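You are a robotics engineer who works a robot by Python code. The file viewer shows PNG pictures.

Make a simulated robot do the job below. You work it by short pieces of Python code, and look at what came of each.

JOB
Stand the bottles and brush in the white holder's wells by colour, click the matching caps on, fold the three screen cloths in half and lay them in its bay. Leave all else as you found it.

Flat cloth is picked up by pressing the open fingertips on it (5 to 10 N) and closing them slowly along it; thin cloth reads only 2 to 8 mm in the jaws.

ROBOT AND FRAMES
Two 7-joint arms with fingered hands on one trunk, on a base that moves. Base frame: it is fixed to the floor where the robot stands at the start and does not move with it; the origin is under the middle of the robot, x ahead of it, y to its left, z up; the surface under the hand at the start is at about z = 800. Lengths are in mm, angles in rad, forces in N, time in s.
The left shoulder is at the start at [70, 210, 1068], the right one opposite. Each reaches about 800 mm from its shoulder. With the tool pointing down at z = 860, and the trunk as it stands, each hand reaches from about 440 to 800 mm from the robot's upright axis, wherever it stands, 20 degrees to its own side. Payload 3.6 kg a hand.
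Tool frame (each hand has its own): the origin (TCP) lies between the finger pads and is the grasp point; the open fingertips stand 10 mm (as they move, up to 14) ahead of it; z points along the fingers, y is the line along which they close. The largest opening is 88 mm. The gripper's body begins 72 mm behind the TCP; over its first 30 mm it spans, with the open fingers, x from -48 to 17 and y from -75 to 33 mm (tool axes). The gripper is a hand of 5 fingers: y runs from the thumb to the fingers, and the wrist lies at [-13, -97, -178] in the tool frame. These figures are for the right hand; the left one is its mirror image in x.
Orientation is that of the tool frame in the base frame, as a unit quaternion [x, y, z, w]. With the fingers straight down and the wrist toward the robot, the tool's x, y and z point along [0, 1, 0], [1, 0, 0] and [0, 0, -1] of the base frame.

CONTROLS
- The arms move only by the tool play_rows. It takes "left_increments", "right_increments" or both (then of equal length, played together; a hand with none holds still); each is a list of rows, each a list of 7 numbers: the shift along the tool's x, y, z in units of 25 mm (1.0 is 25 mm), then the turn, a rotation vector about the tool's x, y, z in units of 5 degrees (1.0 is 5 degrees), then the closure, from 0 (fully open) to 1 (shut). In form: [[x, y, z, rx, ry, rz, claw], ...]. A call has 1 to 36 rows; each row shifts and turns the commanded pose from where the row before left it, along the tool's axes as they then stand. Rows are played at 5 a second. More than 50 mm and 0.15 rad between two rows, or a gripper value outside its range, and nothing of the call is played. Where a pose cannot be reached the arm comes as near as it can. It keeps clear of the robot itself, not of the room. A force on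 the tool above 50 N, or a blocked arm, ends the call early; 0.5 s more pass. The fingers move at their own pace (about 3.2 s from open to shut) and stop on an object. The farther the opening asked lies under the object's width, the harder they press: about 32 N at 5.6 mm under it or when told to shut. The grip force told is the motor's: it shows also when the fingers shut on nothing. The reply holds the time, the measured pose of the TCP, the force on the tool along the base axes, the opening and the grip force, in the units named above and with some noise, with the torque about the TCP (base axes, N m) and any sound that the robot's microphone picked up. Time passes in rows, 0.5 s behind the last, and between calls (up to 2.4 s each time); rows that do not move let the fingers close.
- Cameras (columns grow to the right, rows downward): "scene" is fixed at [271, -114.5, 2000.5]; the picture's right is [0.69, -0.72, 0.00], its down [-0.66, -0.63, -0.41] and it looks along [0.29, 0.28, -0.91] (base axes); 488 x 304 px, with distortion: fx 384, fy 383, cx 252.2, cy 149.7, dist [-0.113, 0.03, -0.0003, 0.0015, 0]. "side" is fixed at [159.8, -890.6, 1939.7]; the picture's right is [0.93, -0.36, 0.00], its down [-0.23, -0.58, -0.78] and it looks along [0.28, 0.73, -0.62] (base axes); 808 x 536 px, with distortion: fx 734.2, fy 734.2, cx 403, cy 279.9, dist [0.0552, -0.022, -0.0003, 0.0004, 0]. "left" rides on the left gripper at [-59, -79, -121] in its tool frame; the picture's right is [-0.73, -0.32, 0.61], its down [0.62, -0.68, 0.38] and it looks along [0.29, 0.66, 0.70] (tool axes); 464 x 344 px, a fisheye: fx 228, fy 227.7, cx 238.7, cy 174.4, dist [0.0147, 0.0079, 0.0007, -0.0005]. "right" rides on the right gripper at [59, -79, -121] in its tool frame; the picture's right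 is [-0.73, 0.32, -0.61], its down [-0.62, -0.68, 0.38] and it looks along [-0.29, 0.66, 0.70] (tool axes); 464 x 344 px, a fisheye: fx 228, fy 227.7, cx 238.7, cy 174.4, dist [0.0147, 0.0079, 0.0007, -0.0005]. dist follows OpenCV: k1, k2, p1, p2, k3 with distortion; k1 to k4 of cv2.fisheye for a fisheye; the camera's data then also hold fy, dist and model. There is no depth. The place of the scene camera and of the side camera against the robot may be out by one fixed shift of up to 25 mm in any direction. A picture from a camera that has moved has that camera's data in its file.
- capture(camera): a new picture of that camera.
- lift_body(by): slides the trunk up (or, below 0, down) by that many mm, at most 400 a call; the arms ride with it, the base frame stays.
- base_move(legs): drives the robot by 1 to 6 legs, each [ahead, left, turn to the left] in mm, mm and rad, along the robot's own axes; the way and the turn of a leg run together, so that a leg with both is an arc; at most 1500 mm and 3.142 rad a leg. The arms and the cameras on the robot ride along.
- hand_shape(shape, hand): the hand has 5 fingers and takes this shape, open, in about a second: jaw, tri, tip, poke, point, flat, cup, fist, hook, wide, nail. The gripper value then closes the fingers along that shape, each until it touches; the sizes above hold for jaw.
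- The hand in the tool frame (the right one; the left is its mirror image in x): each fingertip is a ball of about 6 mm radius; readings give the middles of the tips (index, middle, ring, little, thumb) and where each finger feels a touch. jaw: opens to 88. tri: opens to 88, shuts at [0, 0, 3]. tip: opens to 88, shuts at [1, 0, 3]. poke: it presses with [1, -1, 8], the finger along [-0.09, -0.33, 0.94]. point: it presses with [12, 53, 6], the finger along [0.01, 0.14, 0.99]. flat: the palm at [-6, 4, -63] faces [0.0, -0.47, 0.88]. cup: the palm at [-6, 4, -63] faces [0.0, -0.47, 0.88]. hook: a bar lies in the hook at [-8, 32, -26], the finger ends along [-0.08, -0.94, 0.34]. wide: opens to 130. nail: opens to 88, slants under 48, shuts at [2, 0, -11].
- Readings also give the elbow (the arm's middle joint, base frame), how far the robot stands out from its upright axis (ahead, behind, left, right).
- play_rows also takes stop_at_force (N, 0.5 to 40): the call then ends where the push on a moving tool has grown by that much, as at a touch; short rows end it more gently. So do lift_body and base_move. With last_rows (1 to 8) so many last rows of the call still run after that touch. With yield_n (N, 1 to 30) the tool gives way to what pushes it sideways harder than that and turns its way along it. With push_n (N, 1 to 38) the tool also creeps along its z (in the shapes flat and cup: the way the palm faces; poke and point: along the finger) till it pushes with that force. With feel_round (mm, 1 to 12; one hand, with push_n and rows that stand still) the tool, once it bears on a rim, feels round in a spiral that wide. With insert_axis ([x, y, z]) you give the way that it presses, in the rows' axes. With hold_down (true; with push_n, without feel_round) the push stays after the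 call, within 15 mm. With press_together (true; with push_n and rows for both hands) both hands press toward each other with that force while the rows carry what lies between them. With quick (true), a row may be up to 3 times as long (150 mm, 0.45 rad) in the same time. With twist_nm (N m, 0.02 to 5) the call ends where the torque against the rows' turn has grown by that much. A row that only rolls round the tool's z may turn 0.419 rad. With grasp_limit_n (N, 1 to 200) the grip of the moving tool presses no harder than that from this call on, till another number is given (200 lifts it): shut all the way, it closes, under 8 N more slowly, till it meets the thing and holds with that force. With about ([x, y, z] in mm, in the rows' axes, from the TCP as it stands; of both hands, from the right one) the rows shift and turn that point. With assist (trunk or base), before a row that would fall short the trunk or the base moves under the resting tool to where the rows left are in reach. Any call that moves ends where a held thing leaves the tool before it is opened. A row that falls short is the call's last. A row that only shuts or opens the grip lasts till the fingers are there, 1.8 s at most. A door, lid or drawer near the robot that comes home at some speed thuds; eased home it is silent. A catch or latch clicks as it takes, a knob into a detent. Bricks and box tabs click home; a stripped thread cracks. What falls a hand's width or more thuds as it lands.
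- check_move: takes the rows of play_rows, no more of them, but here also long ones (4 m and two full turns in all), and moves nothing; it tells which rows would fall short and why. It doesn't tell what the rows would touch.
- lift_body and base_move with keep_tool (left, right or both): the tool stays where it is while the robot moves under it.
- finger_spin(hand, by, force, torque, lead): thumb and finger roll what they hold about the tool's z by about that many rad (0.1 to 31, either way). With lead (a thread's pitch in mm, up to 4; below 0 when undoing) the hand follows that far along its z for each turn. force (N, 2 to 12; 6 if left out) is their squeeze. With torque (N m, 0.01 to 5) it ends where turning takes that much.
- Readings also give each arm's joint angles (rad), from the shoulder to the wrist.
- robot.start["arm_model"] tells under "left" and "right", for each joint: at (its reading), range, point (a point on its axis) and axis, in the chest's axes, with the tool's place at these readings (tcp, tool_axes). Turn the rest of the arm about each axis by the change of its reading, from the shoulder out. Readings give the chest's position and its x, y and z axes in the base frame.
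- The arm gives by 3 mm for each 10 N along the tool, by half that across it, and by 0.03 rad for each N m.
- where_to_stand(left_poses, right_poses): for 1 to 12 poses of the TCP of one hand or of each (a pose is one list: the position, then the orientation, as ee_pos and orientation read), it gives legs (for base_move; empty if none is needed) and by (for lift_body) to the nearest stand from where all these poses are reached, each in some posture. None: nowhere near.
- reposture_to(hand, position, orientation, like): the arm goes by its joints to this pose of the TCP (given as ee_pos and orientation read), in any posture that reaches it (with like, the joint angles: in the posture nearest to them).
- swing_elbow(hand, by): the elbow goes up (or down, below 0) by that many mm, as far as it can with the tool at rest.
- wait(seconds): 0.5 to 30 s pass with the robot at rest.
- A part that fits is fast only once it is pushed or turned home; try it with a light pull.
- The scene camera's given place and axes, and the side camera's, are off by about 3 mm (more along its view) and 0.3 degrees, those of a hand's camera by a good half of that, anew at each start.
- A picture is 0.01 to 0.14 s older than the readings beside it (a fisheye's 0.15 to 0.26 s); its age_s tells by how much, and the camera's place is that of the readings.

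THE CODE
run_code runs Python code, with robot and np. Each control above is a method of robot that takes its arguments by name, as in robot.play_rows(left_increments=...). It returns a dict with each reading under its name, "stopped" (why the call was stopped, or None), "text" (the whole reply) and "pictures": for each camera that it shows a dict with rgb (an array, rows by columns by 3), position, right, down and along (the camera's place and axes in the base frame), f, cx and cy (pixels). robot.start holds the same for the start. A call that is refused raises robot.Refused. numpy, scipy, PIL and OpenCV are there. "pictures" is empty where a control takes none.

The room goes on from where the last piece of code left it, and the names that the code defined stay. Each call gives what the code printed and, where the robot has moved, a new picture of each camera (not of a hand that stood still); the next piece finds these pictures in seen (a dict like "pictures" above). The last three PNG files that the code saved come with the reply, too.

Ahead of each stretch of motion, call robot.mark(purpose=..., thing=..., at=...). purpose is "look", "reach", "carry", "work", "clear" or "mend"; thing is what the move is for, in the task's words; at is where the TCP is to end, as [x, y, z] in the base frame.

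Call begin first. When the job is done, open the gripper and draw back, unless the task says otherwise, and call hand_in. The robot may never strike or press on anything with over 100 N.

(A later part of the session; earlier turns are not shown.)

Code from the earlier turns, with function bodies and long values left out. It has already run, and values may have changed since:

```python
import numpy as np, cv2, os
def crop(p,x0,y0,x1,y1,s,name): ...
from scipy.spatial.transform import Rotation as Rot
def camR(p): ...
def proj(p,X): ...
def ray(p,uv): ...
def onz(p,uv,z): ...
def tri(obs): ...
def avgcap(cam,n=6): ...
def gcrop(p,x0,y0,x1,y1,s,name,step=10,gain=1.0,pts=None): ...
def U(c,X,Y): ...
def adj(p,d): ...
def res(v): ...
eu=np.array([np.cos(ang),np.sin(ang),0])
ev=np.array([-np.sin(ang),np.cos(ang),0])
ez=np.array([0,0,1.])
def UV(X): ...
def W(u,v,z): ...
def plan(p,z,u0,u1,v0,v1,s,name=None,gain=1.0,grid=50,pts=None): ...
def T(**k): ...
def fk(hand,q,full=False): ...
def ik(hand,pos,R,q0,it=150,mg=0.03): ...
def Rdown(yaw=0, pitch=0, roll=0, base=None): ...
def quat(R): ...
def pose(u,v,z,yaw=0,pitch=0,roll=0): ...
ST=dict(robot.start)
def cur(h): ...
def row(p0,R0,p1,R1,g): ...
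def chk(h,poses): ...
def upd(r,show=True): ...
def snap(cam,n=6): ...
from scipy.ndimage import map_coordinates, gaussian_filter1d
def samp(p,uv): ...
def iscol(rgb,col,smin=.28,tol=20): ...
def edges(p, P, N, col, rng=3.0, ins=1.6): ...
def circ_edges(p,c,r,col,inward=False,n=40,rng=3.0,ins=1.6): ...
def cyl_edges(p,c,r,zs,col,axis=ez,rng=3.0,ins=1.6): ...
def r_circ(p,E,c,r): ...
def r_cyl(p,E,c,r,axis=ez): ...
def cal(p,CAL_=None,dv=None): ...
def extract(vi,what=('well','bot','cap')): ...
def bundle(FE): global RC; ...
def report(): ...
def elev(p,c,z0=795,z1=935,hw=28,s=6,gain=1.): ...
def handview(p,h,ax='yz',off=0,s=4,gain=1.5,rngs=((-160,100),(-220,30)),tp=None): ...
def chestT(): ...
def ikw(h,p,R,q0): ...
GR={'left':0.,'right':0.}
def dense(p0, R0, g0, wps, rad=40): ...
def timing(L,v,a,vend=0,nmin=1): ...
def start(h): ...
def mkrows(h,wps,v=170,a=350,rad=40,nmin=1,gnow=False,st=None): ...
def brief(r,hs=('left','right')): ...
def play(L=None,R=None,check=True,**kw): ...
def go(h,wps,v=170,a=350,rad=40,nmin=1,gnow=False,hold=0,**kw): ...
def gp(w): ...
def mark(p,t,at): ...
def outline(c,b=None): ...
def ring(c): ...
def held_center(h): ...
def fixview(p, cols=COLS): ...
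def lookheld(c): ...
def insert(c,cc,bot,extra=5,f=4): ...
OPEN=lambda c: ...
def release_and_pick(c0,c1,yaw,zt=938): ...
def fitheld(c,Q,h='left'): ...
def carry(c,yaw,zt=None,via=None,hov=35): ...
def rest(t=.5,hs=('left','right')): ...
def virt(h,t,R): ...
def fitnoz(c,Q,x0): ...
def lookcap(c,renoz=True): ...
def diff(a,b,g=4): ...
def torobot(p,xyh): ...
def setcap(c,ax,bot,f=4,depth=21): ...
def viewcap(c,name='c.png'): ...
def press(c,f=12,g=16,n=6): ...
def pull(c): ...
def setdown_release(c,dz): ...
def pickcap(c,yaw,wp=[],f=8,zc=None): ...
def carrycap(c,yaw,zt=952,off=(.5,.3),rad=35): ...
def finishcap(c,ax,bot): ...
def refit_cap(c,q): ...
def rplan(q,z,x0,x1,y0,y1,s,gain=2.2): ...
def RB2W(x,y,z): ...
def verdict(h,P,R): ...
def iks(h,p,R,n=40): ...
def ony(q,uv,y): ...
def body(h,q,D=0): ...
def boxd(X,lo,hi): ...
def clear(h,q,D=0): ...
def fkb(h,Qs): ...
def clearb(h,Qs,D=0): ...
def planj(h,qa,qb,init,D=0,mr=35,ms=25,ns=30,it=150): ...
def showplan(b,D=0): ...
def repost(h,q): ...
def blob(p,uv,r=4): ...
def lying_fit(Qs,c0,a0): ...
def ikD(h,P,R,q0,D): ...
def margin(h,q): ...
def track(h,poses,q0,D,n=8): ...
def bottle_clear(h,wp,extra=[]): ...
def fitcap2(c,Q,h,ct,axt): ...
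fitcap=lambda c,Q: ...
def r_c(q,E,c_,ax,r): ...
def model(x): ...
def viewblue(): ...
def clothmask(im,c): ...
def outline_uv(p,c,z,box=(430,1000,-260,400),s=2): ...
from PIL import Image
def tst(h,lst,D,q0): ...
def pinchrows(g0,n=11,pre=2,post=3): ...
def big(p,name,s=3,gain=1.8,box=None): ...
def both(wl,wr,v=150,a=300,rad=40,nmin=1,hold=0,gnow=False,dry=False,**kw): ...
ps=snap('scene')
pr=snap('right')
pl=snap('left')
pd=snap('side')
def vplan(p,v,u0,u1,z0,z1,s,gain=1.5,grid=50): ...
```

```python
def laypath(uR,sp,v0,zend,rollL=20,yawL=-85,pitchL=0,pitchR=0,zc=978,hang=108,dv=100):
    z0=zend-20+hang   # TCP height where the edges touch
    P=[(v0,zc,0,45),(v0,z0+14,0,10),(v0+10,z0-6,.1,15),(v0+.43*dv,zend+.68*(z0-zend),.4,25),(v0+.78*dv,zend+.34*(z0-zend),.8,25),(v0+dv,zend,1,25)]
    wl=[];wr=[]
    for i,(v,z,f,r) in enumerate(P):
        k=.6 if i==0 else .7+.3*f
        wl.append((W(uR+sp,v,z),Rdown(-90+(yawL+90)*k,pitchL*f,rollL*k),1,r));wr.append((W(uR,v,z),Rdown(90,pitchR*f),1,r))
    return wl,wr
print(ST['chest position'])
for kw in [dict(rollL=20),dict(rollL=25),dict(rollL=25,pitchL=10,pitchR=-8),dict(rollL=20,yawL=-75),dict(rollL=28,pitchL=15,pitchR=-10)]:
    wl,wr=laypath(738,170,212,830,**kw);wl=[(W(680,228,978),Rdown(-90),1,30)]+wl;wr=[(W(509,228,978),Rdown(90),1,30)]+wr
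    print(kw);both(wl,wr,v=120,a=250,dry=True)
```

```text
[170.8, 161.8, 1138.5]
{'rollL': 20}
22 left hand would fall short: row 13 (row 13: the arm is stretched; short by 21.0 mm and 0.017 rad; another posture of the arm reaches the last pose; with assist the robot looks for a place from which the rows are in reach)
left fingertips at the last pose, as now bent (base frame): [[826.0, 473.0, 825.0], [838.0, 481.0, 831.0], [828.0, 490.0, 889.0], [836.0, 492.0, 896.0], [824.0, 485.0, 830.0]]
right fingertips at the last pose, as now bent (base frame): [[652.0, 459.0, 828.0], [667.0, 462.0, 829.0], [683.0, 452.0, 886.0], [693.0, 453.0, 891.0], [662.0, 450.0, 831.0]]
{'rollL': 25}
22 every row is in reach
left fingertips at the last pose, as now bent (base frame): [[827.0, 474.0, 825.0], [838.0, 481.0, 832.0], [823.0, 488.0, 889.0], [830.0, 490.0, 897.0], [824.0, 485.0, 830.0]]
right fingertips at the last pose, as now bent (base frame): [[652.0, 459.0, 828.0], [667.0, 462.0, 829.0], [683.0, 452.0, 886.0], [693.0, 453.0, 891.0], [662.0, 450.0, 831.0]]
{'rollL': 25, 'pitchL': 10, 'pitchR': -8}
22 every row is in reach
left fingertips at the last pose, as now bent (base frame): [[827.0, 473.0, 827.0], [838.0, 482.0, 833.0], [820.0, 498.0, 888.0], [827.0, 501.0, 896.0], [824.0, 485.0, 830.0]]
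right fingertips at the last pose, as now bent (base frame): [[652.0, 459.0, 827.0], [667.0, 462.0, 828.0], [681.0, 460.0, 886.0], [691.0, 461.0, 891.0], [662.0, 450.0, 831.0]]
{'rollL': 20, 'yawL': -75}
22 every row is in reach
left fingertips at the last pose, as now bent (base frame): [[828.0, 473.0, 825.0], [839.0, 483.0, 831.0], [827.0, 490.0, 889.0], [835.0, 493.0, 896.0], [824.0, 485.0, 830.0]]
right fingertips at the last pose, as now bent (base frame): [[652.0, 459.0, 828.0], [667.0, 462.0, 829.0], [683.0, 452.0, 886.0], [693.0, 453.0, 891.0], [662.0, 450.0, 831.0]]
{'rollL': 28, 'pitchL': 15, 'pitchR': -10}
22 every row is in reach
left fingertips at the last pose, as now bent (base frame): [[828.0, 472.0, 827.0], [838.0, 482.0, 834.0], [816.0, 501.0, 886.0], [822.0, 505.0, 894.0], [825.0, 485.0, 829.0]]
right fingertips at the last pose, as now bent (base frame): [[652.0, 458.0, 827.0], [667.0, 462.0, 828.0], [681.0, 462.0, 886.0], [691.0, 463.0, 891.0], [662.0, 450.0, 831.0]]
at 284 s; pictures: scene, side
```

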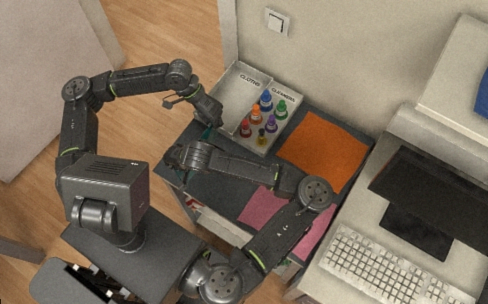

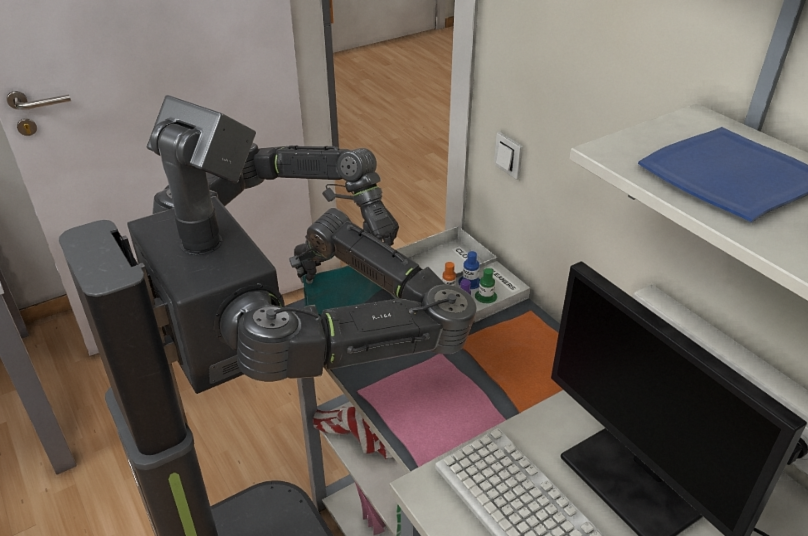

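```python
wl=[(W(680,228,980),Rdown(-90),1,30),(W(908,220,980),Rdown(-84,0,19),1,35),(W(908,220,932),Rdown(-84,0,21),1)]
wr=[(W(509,228,980),Rdown(90),1,30),(W(738,220,980),Rdown(90),1,35),(W(738,220,932),Rdown(90),1)]
print(bottle_clear('left',wl),bottle_clear('right',wr))
mark('carry','teal screen cloth',W(738,220,932))
both(wl,wr,v=130,a=220,hold=2)
def looks(names=('left','right','scene')):
    global ps,pr,pl,pd
    ps=snap('scene');pr=snap('right');pl=snap('left');pd=snap('side')
    big(pl,'l.png',2.5,1.6);big(pr,'r.png',2.5,1.6)
    a=big(pd,'d.png',5,1.4,(360,200,520,350));b=big(ps,'d.png',7.5,1.3,(185,50,290,150));Image.fromarray(np.hstack([a,b])).save('d.png')
looks()
```

```text
[86. 86. 85. 81. 75. 68. 62. 61. 59. 50. 41. 38.] [226. 225. 225. 216. 201. 174. 122.  76.  62.  45.  31.  27.]
left uvz [908.2 219.2 932.3] yaw -84.2 tilt 21.0 F [ 0.5  0.1 -1.5] T [-0.09, 0.07, -0.05] gap 5.5 ff 31.9 q [1.39, 0.32, -1.22, 0.77, 1.69, -1.06, -1.28]
right uvz [738.3 220.2 933.1] yaw 90.0 tilt 0.3 F [ 0.1  0.7 -0.1] T [-0.06, 0.02, 0.03] gap 4.6 ff 32.4 q [1.4, 0.16, -1.37, 1.21, 1.7, -1.12, -0.62]
   > left_mean force: [0.42, 0.21, -1.59]
   > right_mean force: [-0.07, 0.36, -0.22]
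   > left joints allow a turn about the tool's z of: [0.175, -1.222]
   > right joints allow a turn about the tool's z of: [2.094, -0.524]
at 288 s; pictures: scene, right, left, side, l.png, r.png, d.png
```

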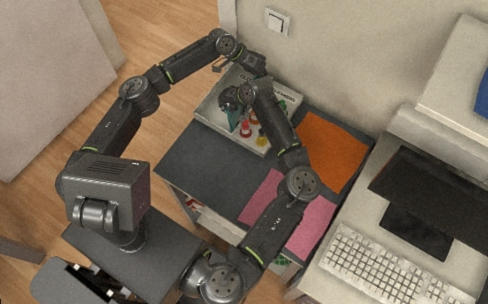

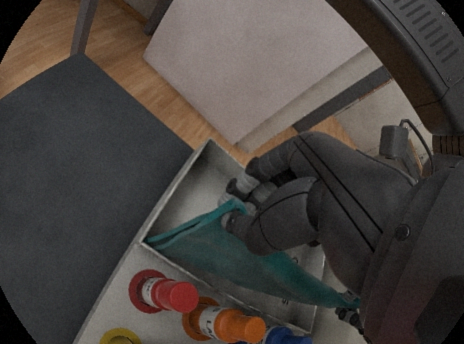

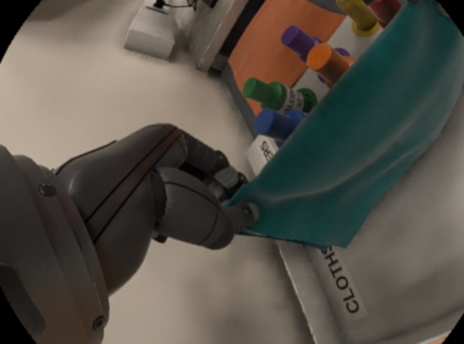

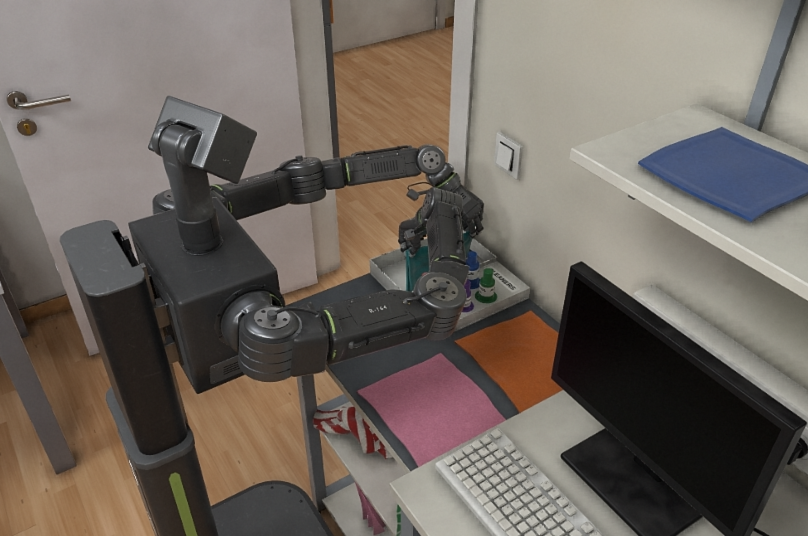

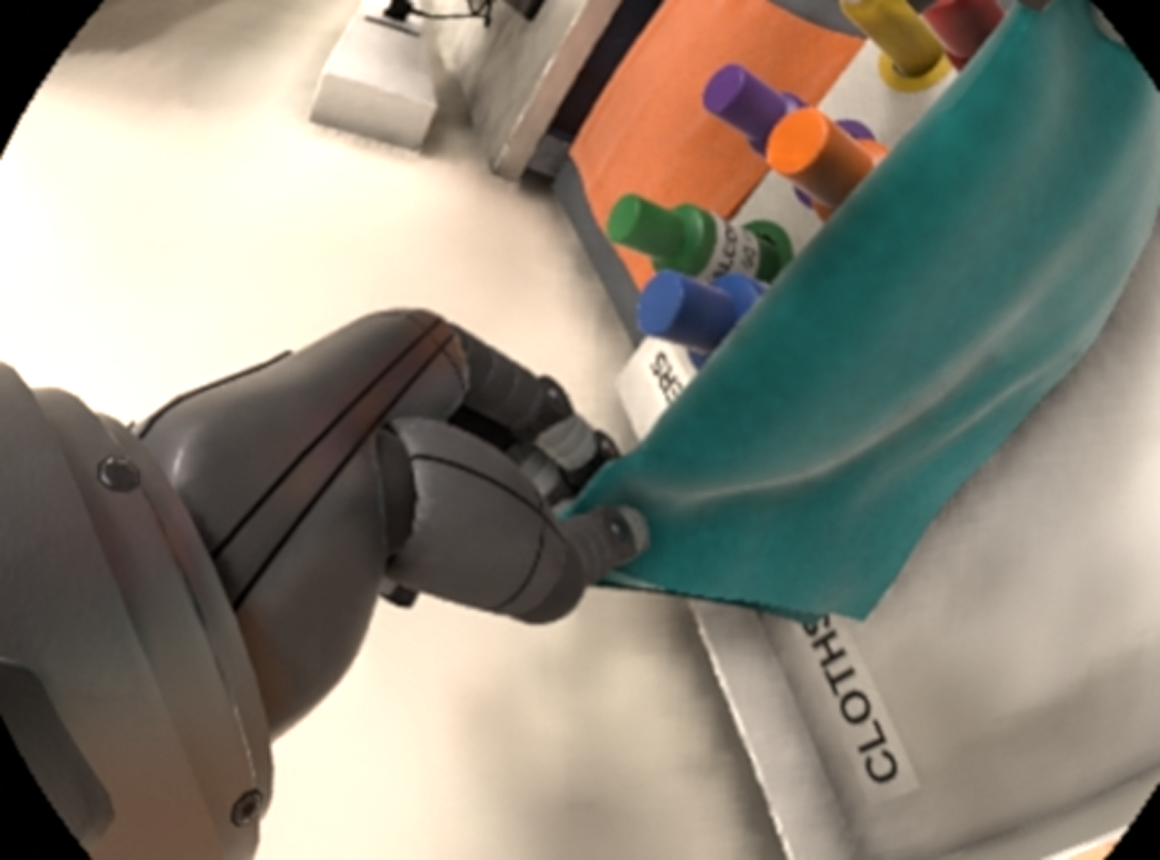

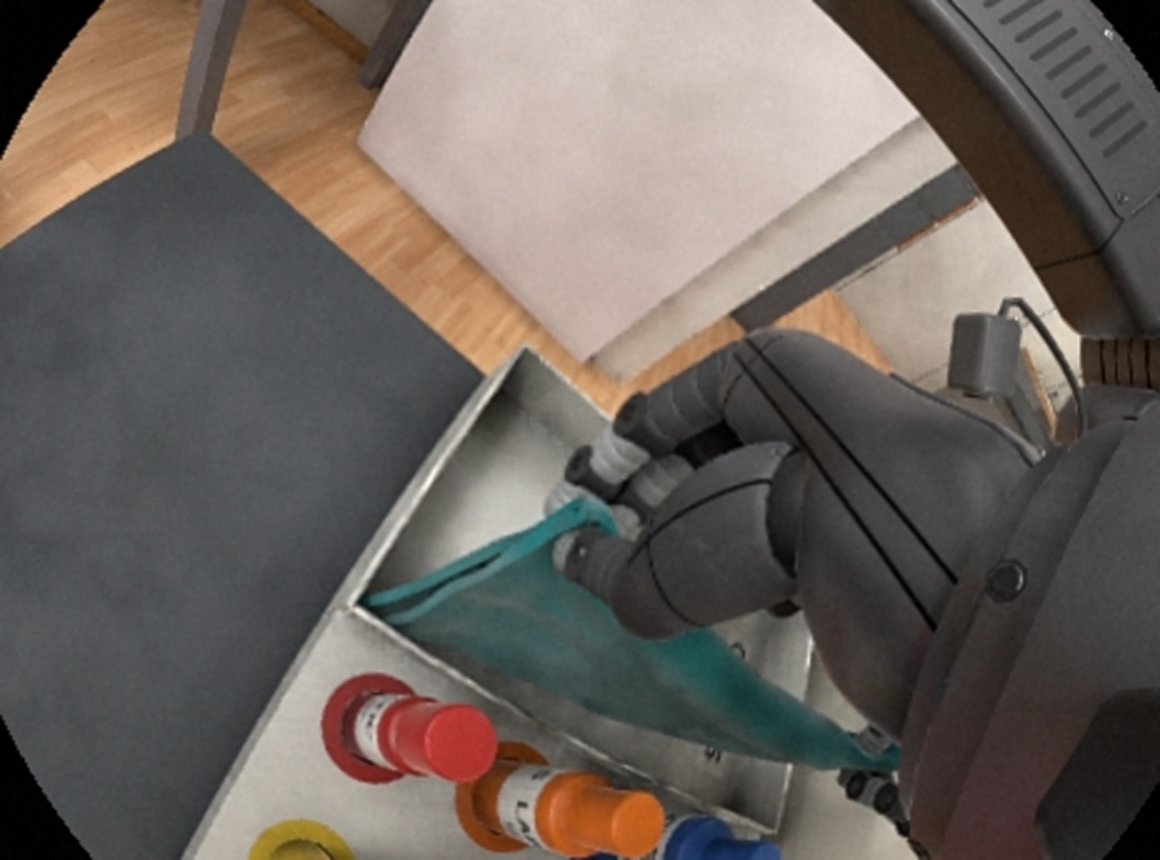

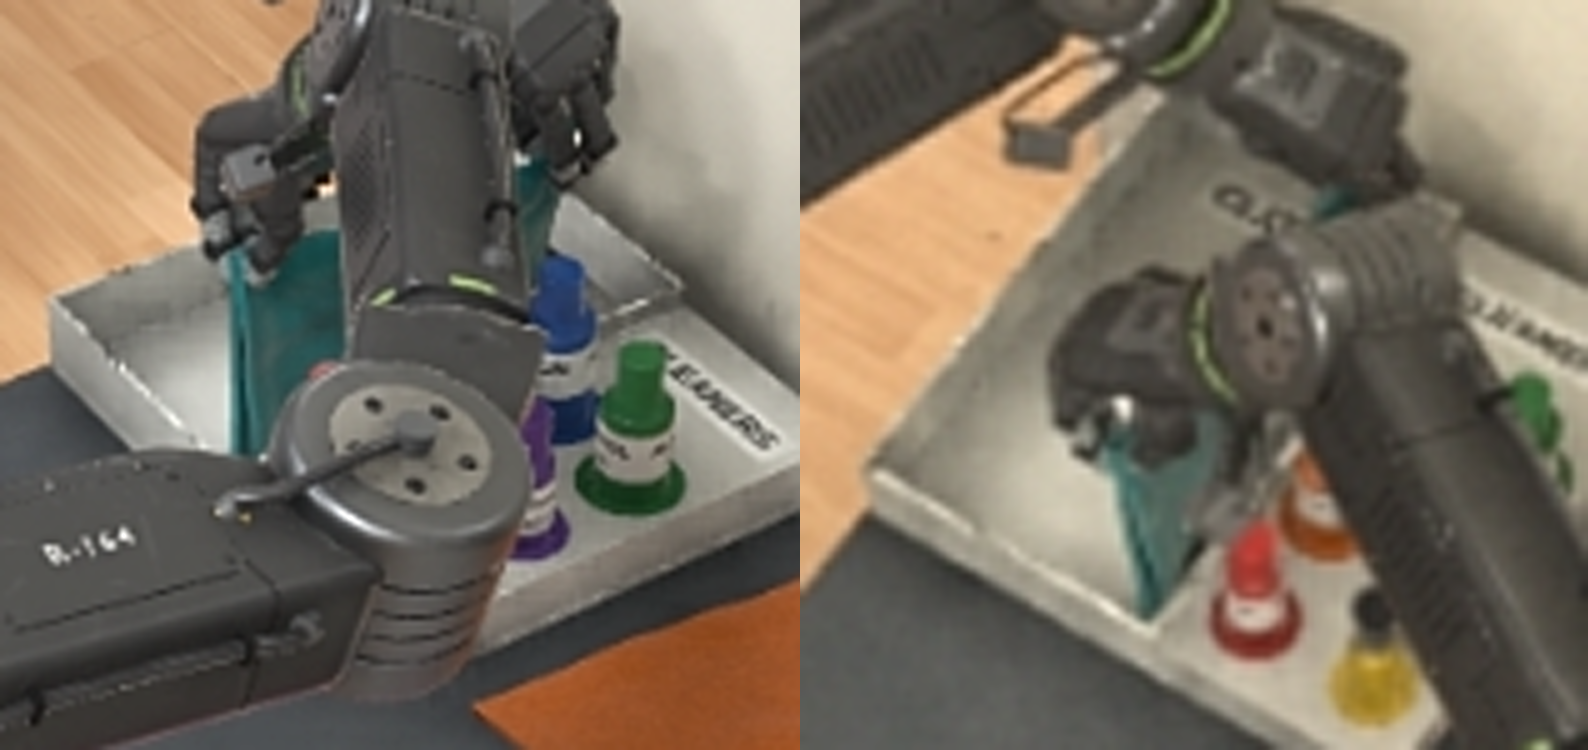

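```python
ql=cal(pl);qr=cal(pr);qs=cal(ps)
for z in(812,820,830):
    print(z,'L far corner',UV(onz(ql,(864/2.5,619/2.5),z)),'L mid',UV(onz(ql,(960/2.5,485/2.5),z)),UV(onz(ql,(1080/2.5,360/2.5),z)),'R near',UV(onz(qr,(362/2.5,603/2.5),z)),UV(onz(qr,(388/2.5,624/2.5),z)),'R mid',UV(onz(qr,(560/2.5,700/2.5),z)))
```

```text
812 L far corner [[917.7 250.3 812. ]] L mid [[855.3 230.5 812. ]] [[792.7 226.9 812. ]] R near [[716.  206.8 812. ]] [[730.6 205.7 812. ]] R mid [[824.9 218.7 812. ]]
820 L far corner [[913.4 251.7 820. ]] L mid [[853.4 232.7 820. ]] [[793.2 229.2 820. ]] R near [[714.7 204.6 820. ]] [[728.8 203.5 820. ]] R mid [[820.  216.1 820. ]]
830 L far corner [[908.1 253.5 830. ]] L mid [[851.  235.4 830. ]] [[793.7 232.1 830. ]] R near [[713.1 201.9 830. ]] [[726.6 200.8 830. ]] R mid [[814.  212.9 830. ]]
at 288 s; pictures: none, as the robot has not moved
```

```python
uR=741;uL=911
wl=[(W(uL,215,922),Rdown(-84,15,27),1,6),(W(uL,226,906),Rdown(-84,16,28),1,15),(W(uL,256,886),Rdown(-84,14,28),1,25),(W(uL,288,860),Rdown(-84,9,28),1,25),(W(uL,309,834),Rdown(-84,5,28),1)]
wr=[(W(uR,220,922),Rdown(90),1,6),(W(uR,229,906),Rdown(90,-1),1,15),(W(uR,257,886),Rdown(90,-4),1,25),(W(uR,288,860),Rdown(90,-7),1,25),(W(uR,309,834),Rdown(90,-8),1)]
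def both2(wl,wr,v=60,a=150,rad=40,hold=0,dry=False,**kw):
    # both hands pass their way points at the same time
    oL,SL=dense(*cur('left'),GR['left'],[(w[0],w[1],w[2],1e-3) for w in wl]);oR,SR=dense(*cur('right'),GR['right'],[(w[0],w[1],w[2],1e-3) for w in wr])
    S=np.r_[0,np.cumsum(np.maximum(np.diff(SL),np.diff(SR)))];g=np.linspace(0,S[-1],600);out=[]
    ss=timing(S[-1],v,a);sig=max(rad/3/(g[1]),.5)
    for h,o in(('left',oL),('right',oR)):
        Y=np.stack([np.interp(g,S,o[:,k]) for k in range(7)],1);m=min(int(4*sig)+1,598)
        Yp=np.vstack([2*Y[0]-Y[m:0:-1],Y,2*Y[-1]-Y[-2:-m-2:-1]]);Y=gaussian_filter1d(Yp,sig,axis=0)[m:-m]
        Y=np.stack([np.interp(ss,g,Y[:,k]) for k in range(7)],1);p,R0=cur(h);R=R0;rows=[]
        for y in Y:
            R1=Rot.from_rotvec(y[3:6]).as_matrix()@R0;rows.append(row(p,R,y[:3],R1,np.clip(y[6],0,1)));p,R=y[:3],R1
        out.append(rows+[[0]*6+[rows[-1][6]]]*hold)
    if dry: print(len(out[0]),robot.check_move(left_increments=out[0],right_increments=out[1])['text'][:300]);return out
    return play(L=out[0],R=out[1],**kw)
print(bottle_clear('left',wl),bottle_clear('right',wr))
mark('carry','teal screen cloth',W(uR,309,834))
both2(wl,wr,v=65,a=150,rad=15,hold=2)
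looks()
```

```text
[36. 36. 35. 35. 35. 34. 34. 33. 34. 36. 38. 39. 40. 44. 51. 53. 53. 57. 68. 80. 82. 83.] [25. 23. 22. 20. 19. 19. 20. 20. 24. 32. 35. 36. 37. 46. 58. 61. 61. 66. 73. 80. 81. 83.]
left uvz [910.9 309.2 833.5] yaw -84.1 tilt 28.6 F [ 0.3  0.1 -2.3] T [-0.18, -0.04, -0.03] gap 5.5 ff 31.9 q [1.13, 0.44, -1.03, 0.72, 1.78, -0.92, -1.71]
right uvz [740.2 309.  834.7] yaw 90.3 tilt 7.8 F [ 0.5  0.1 -0.3] T [0.0, 0.06, 0.02] gap 4.6 ff 31.9 q [1.33, -0.33, -1.52, 0.52, 1.72, -1.07, -0.84]
   > left_mean force: [0.63, 0.01, -2.34]
   > right_mean force: [0.64, -0.15, 0.02]
   > left joints allow a turn about the tool's z of: [0.175, -0.524]
   > right joints allow a turn about the tool's z of: [1.571, 0.0]
at 294 s; pictures: scene, right, left, side, l.png, r.png, d.png
```

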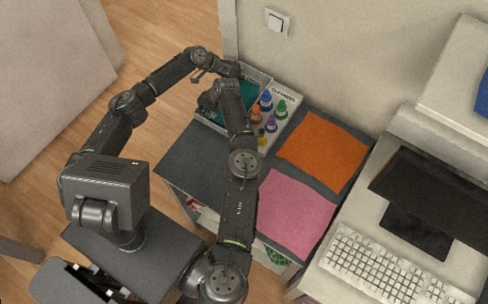

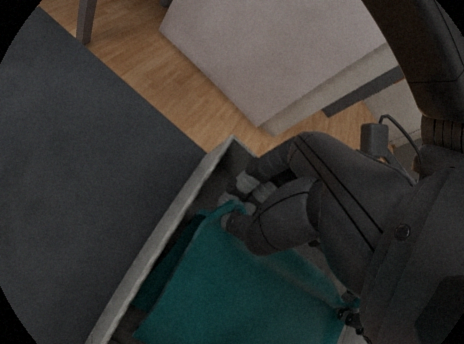

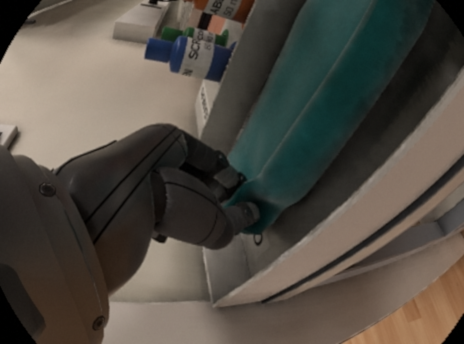

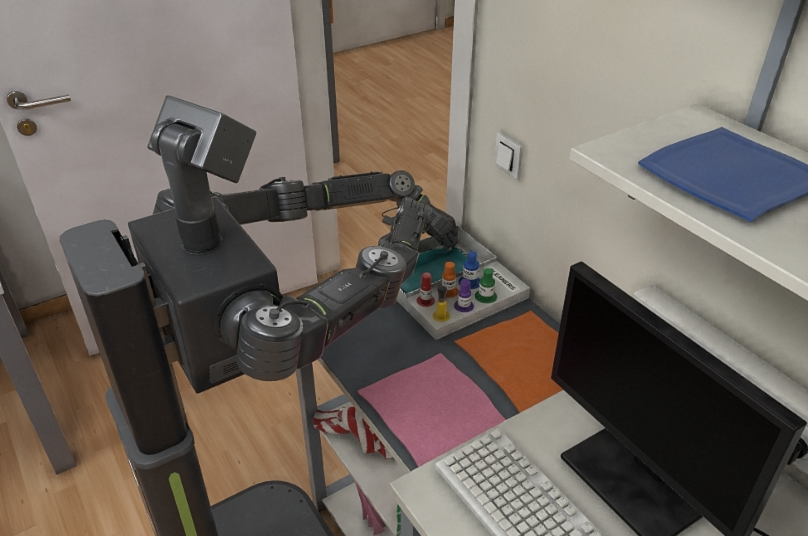

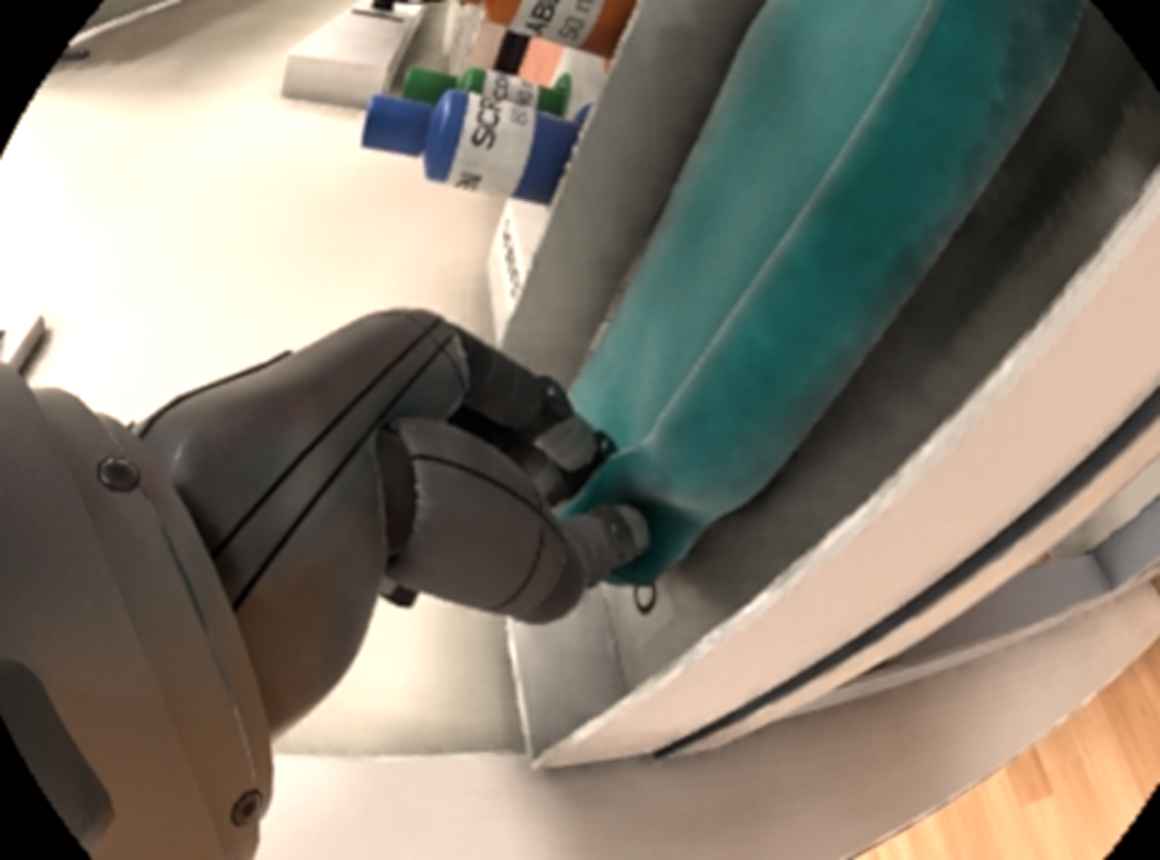

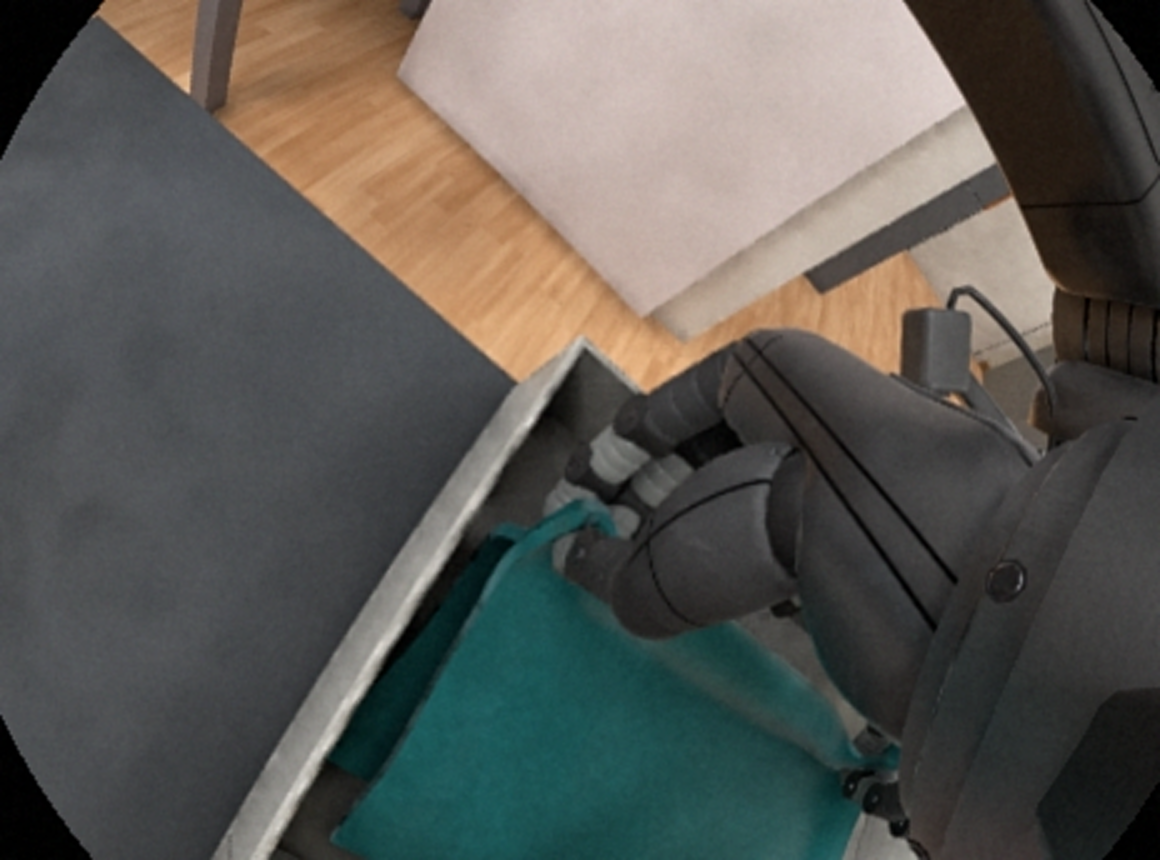

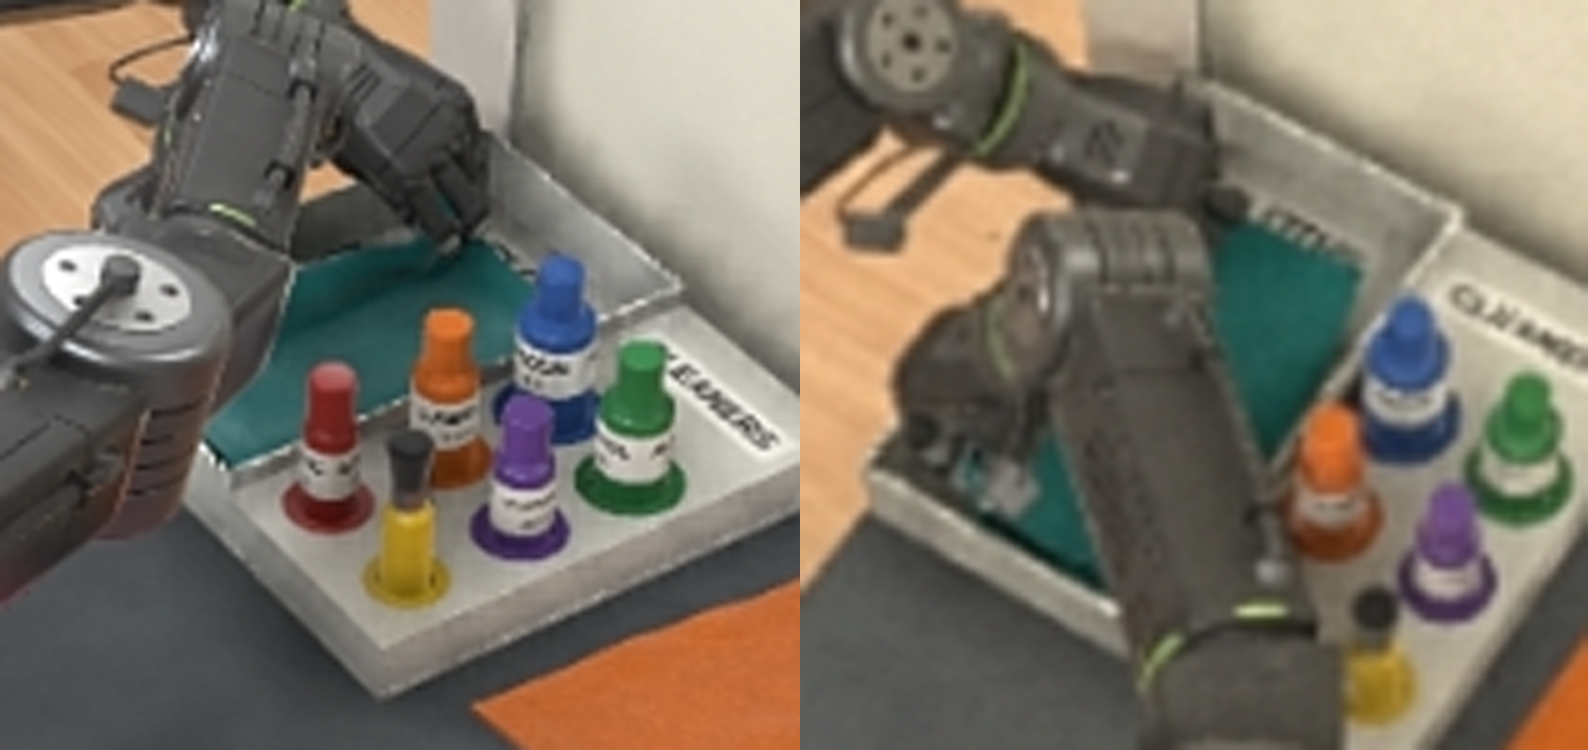

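```python
ql=cal(pl);qr=cal(pr);qs=cal(ps);qd=cal(pd)
for z in(809,812,816):
    print(z,'bottom',UV(onz(qr,(330/2.5,762/2.5),z)),UV(onz(qr,(368/2.5,782/2.5),z)),'top',UV(onz(qr,(334/2.5,842/2.5),z)))
def bayplans(z=812,gain=(1.3,2.2,2.0,1.5),s=2.2,name='plans.png'):
    ims=[plan(cal(p),z,690,990,180,370,s,gain=g) for p,g in zip((ps,pr,pl,pd),gain)]
    Image.fromarray(np.hstack(ims)).save(name)
bayplans(s=2.0)
```

```text
809 bottom [[718.6 225.  809. ]] [[730.4 225.3 809. ]] top [[730.4 205.3 809. ]]
812 bottom [[717.9 225.4 812. ]] [[729.4 225.7 812. ]] top [[729.4 206.1 812. ]]
816 bottom [[716.9 226.  816. ]] [[728.1 226.2 816. ]] top [[728.2 207.1 816. ]]
at 294 s; pictures: plans.png
```

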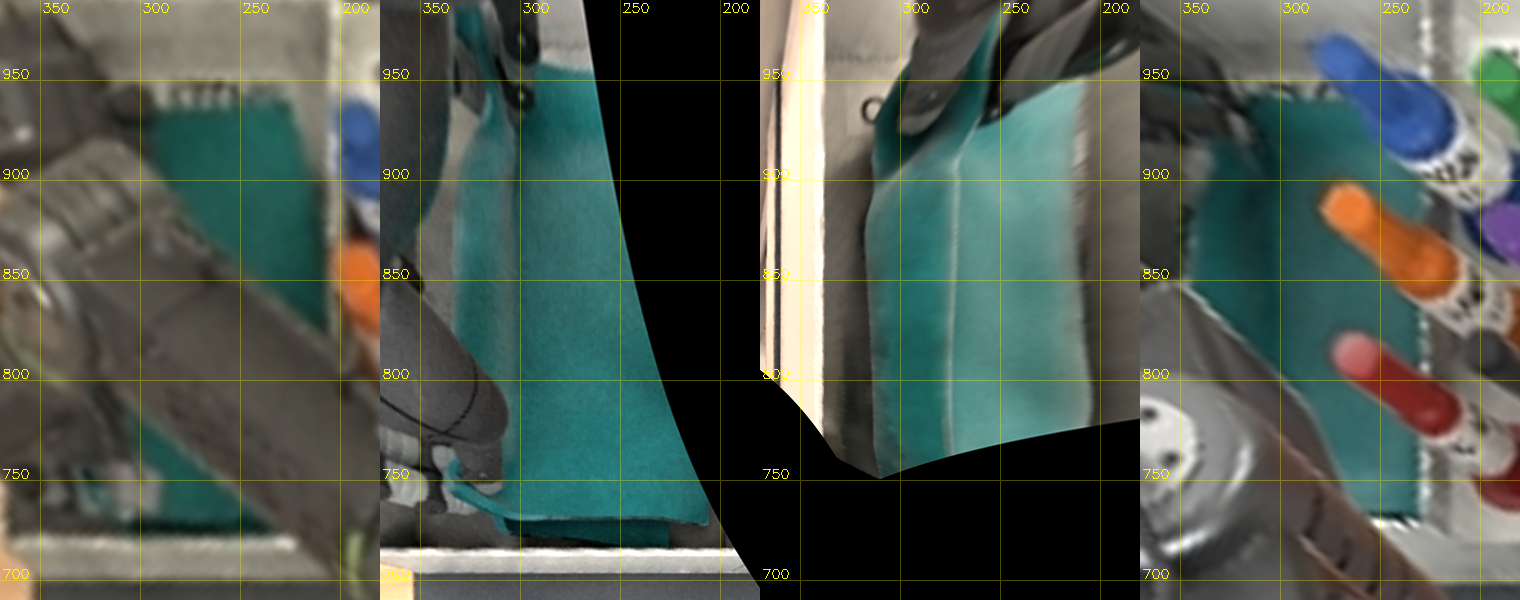

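```python
wl=[(W(909,319,828),Rdown(-84,0,27),1)];wr=[(W(737,319,828),Rdown(90,-2),1)]
mark('work','teal screen cloth',W(737,319,828))
both2(wl,wr,v=25,a=100,rad=5,stop_at_force=3.5)
rest(.5)
looks();bayplans(s=2.0)
```

```text
left uvz [908.7 318.3 828.1] yaw -83.8 tilt 26.6 F [-0.   0.3  0.5] T [-0.06, 0.01, -0.04] gap 5.3 ff 32.5 q [1.16, 0.44, -1.08, 0.7, 1.71, -0.94, -1.65]
right uvz [737.4 318.3 827.9] yaw 90.0 tilt 2.1 F [-0.7 -1.7  1. ] T [0.06, -0.09, -0.05] gap 4.5 ff 31.9 q [1.28, -0.28, -1.48, 0.59, 1.73, -1.0, -0.87]
   > right_touch: [-, [-6.8, 37.0, -19.6], -, -, -]
   > left joints allow a turn about the tool's z of: [0.175, -0.524]
   > right joints allow a turn about the tool's z of: [1.571, 0.0]
left uvz [908.8 318.3 828.1] yaw -83.8 tilt 26.6 F [ 0.1 -0.4  0.3] T [0.02, 0.02, -0.01] gap 5.3 ff 32.0 q [1.16, 0.44, -1.08, 0.7, 1.71, -0.94, -1.65]
right uvz [737.5 318.4 827.9] yaw 90.0 tilt 2.1 F [-0.8 -2.7  1.1] T [0.14, -0.11, -0.07] gap 4.5 ff 32.3 q [1.28, -0.28, -1.48, 0.59, 1.73, -1.0, -0.87]
   > left_mean force: [0.21, 0.02, 0.44]
   > right_mean force: [-0.39, -2.32, 0.99]
   > right_touch: [-, [-6.8, 37.1, -19.2], -, -, -]
at 296 s; pictures: scene, right, left, side, r.png, d.png, plans.png
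```

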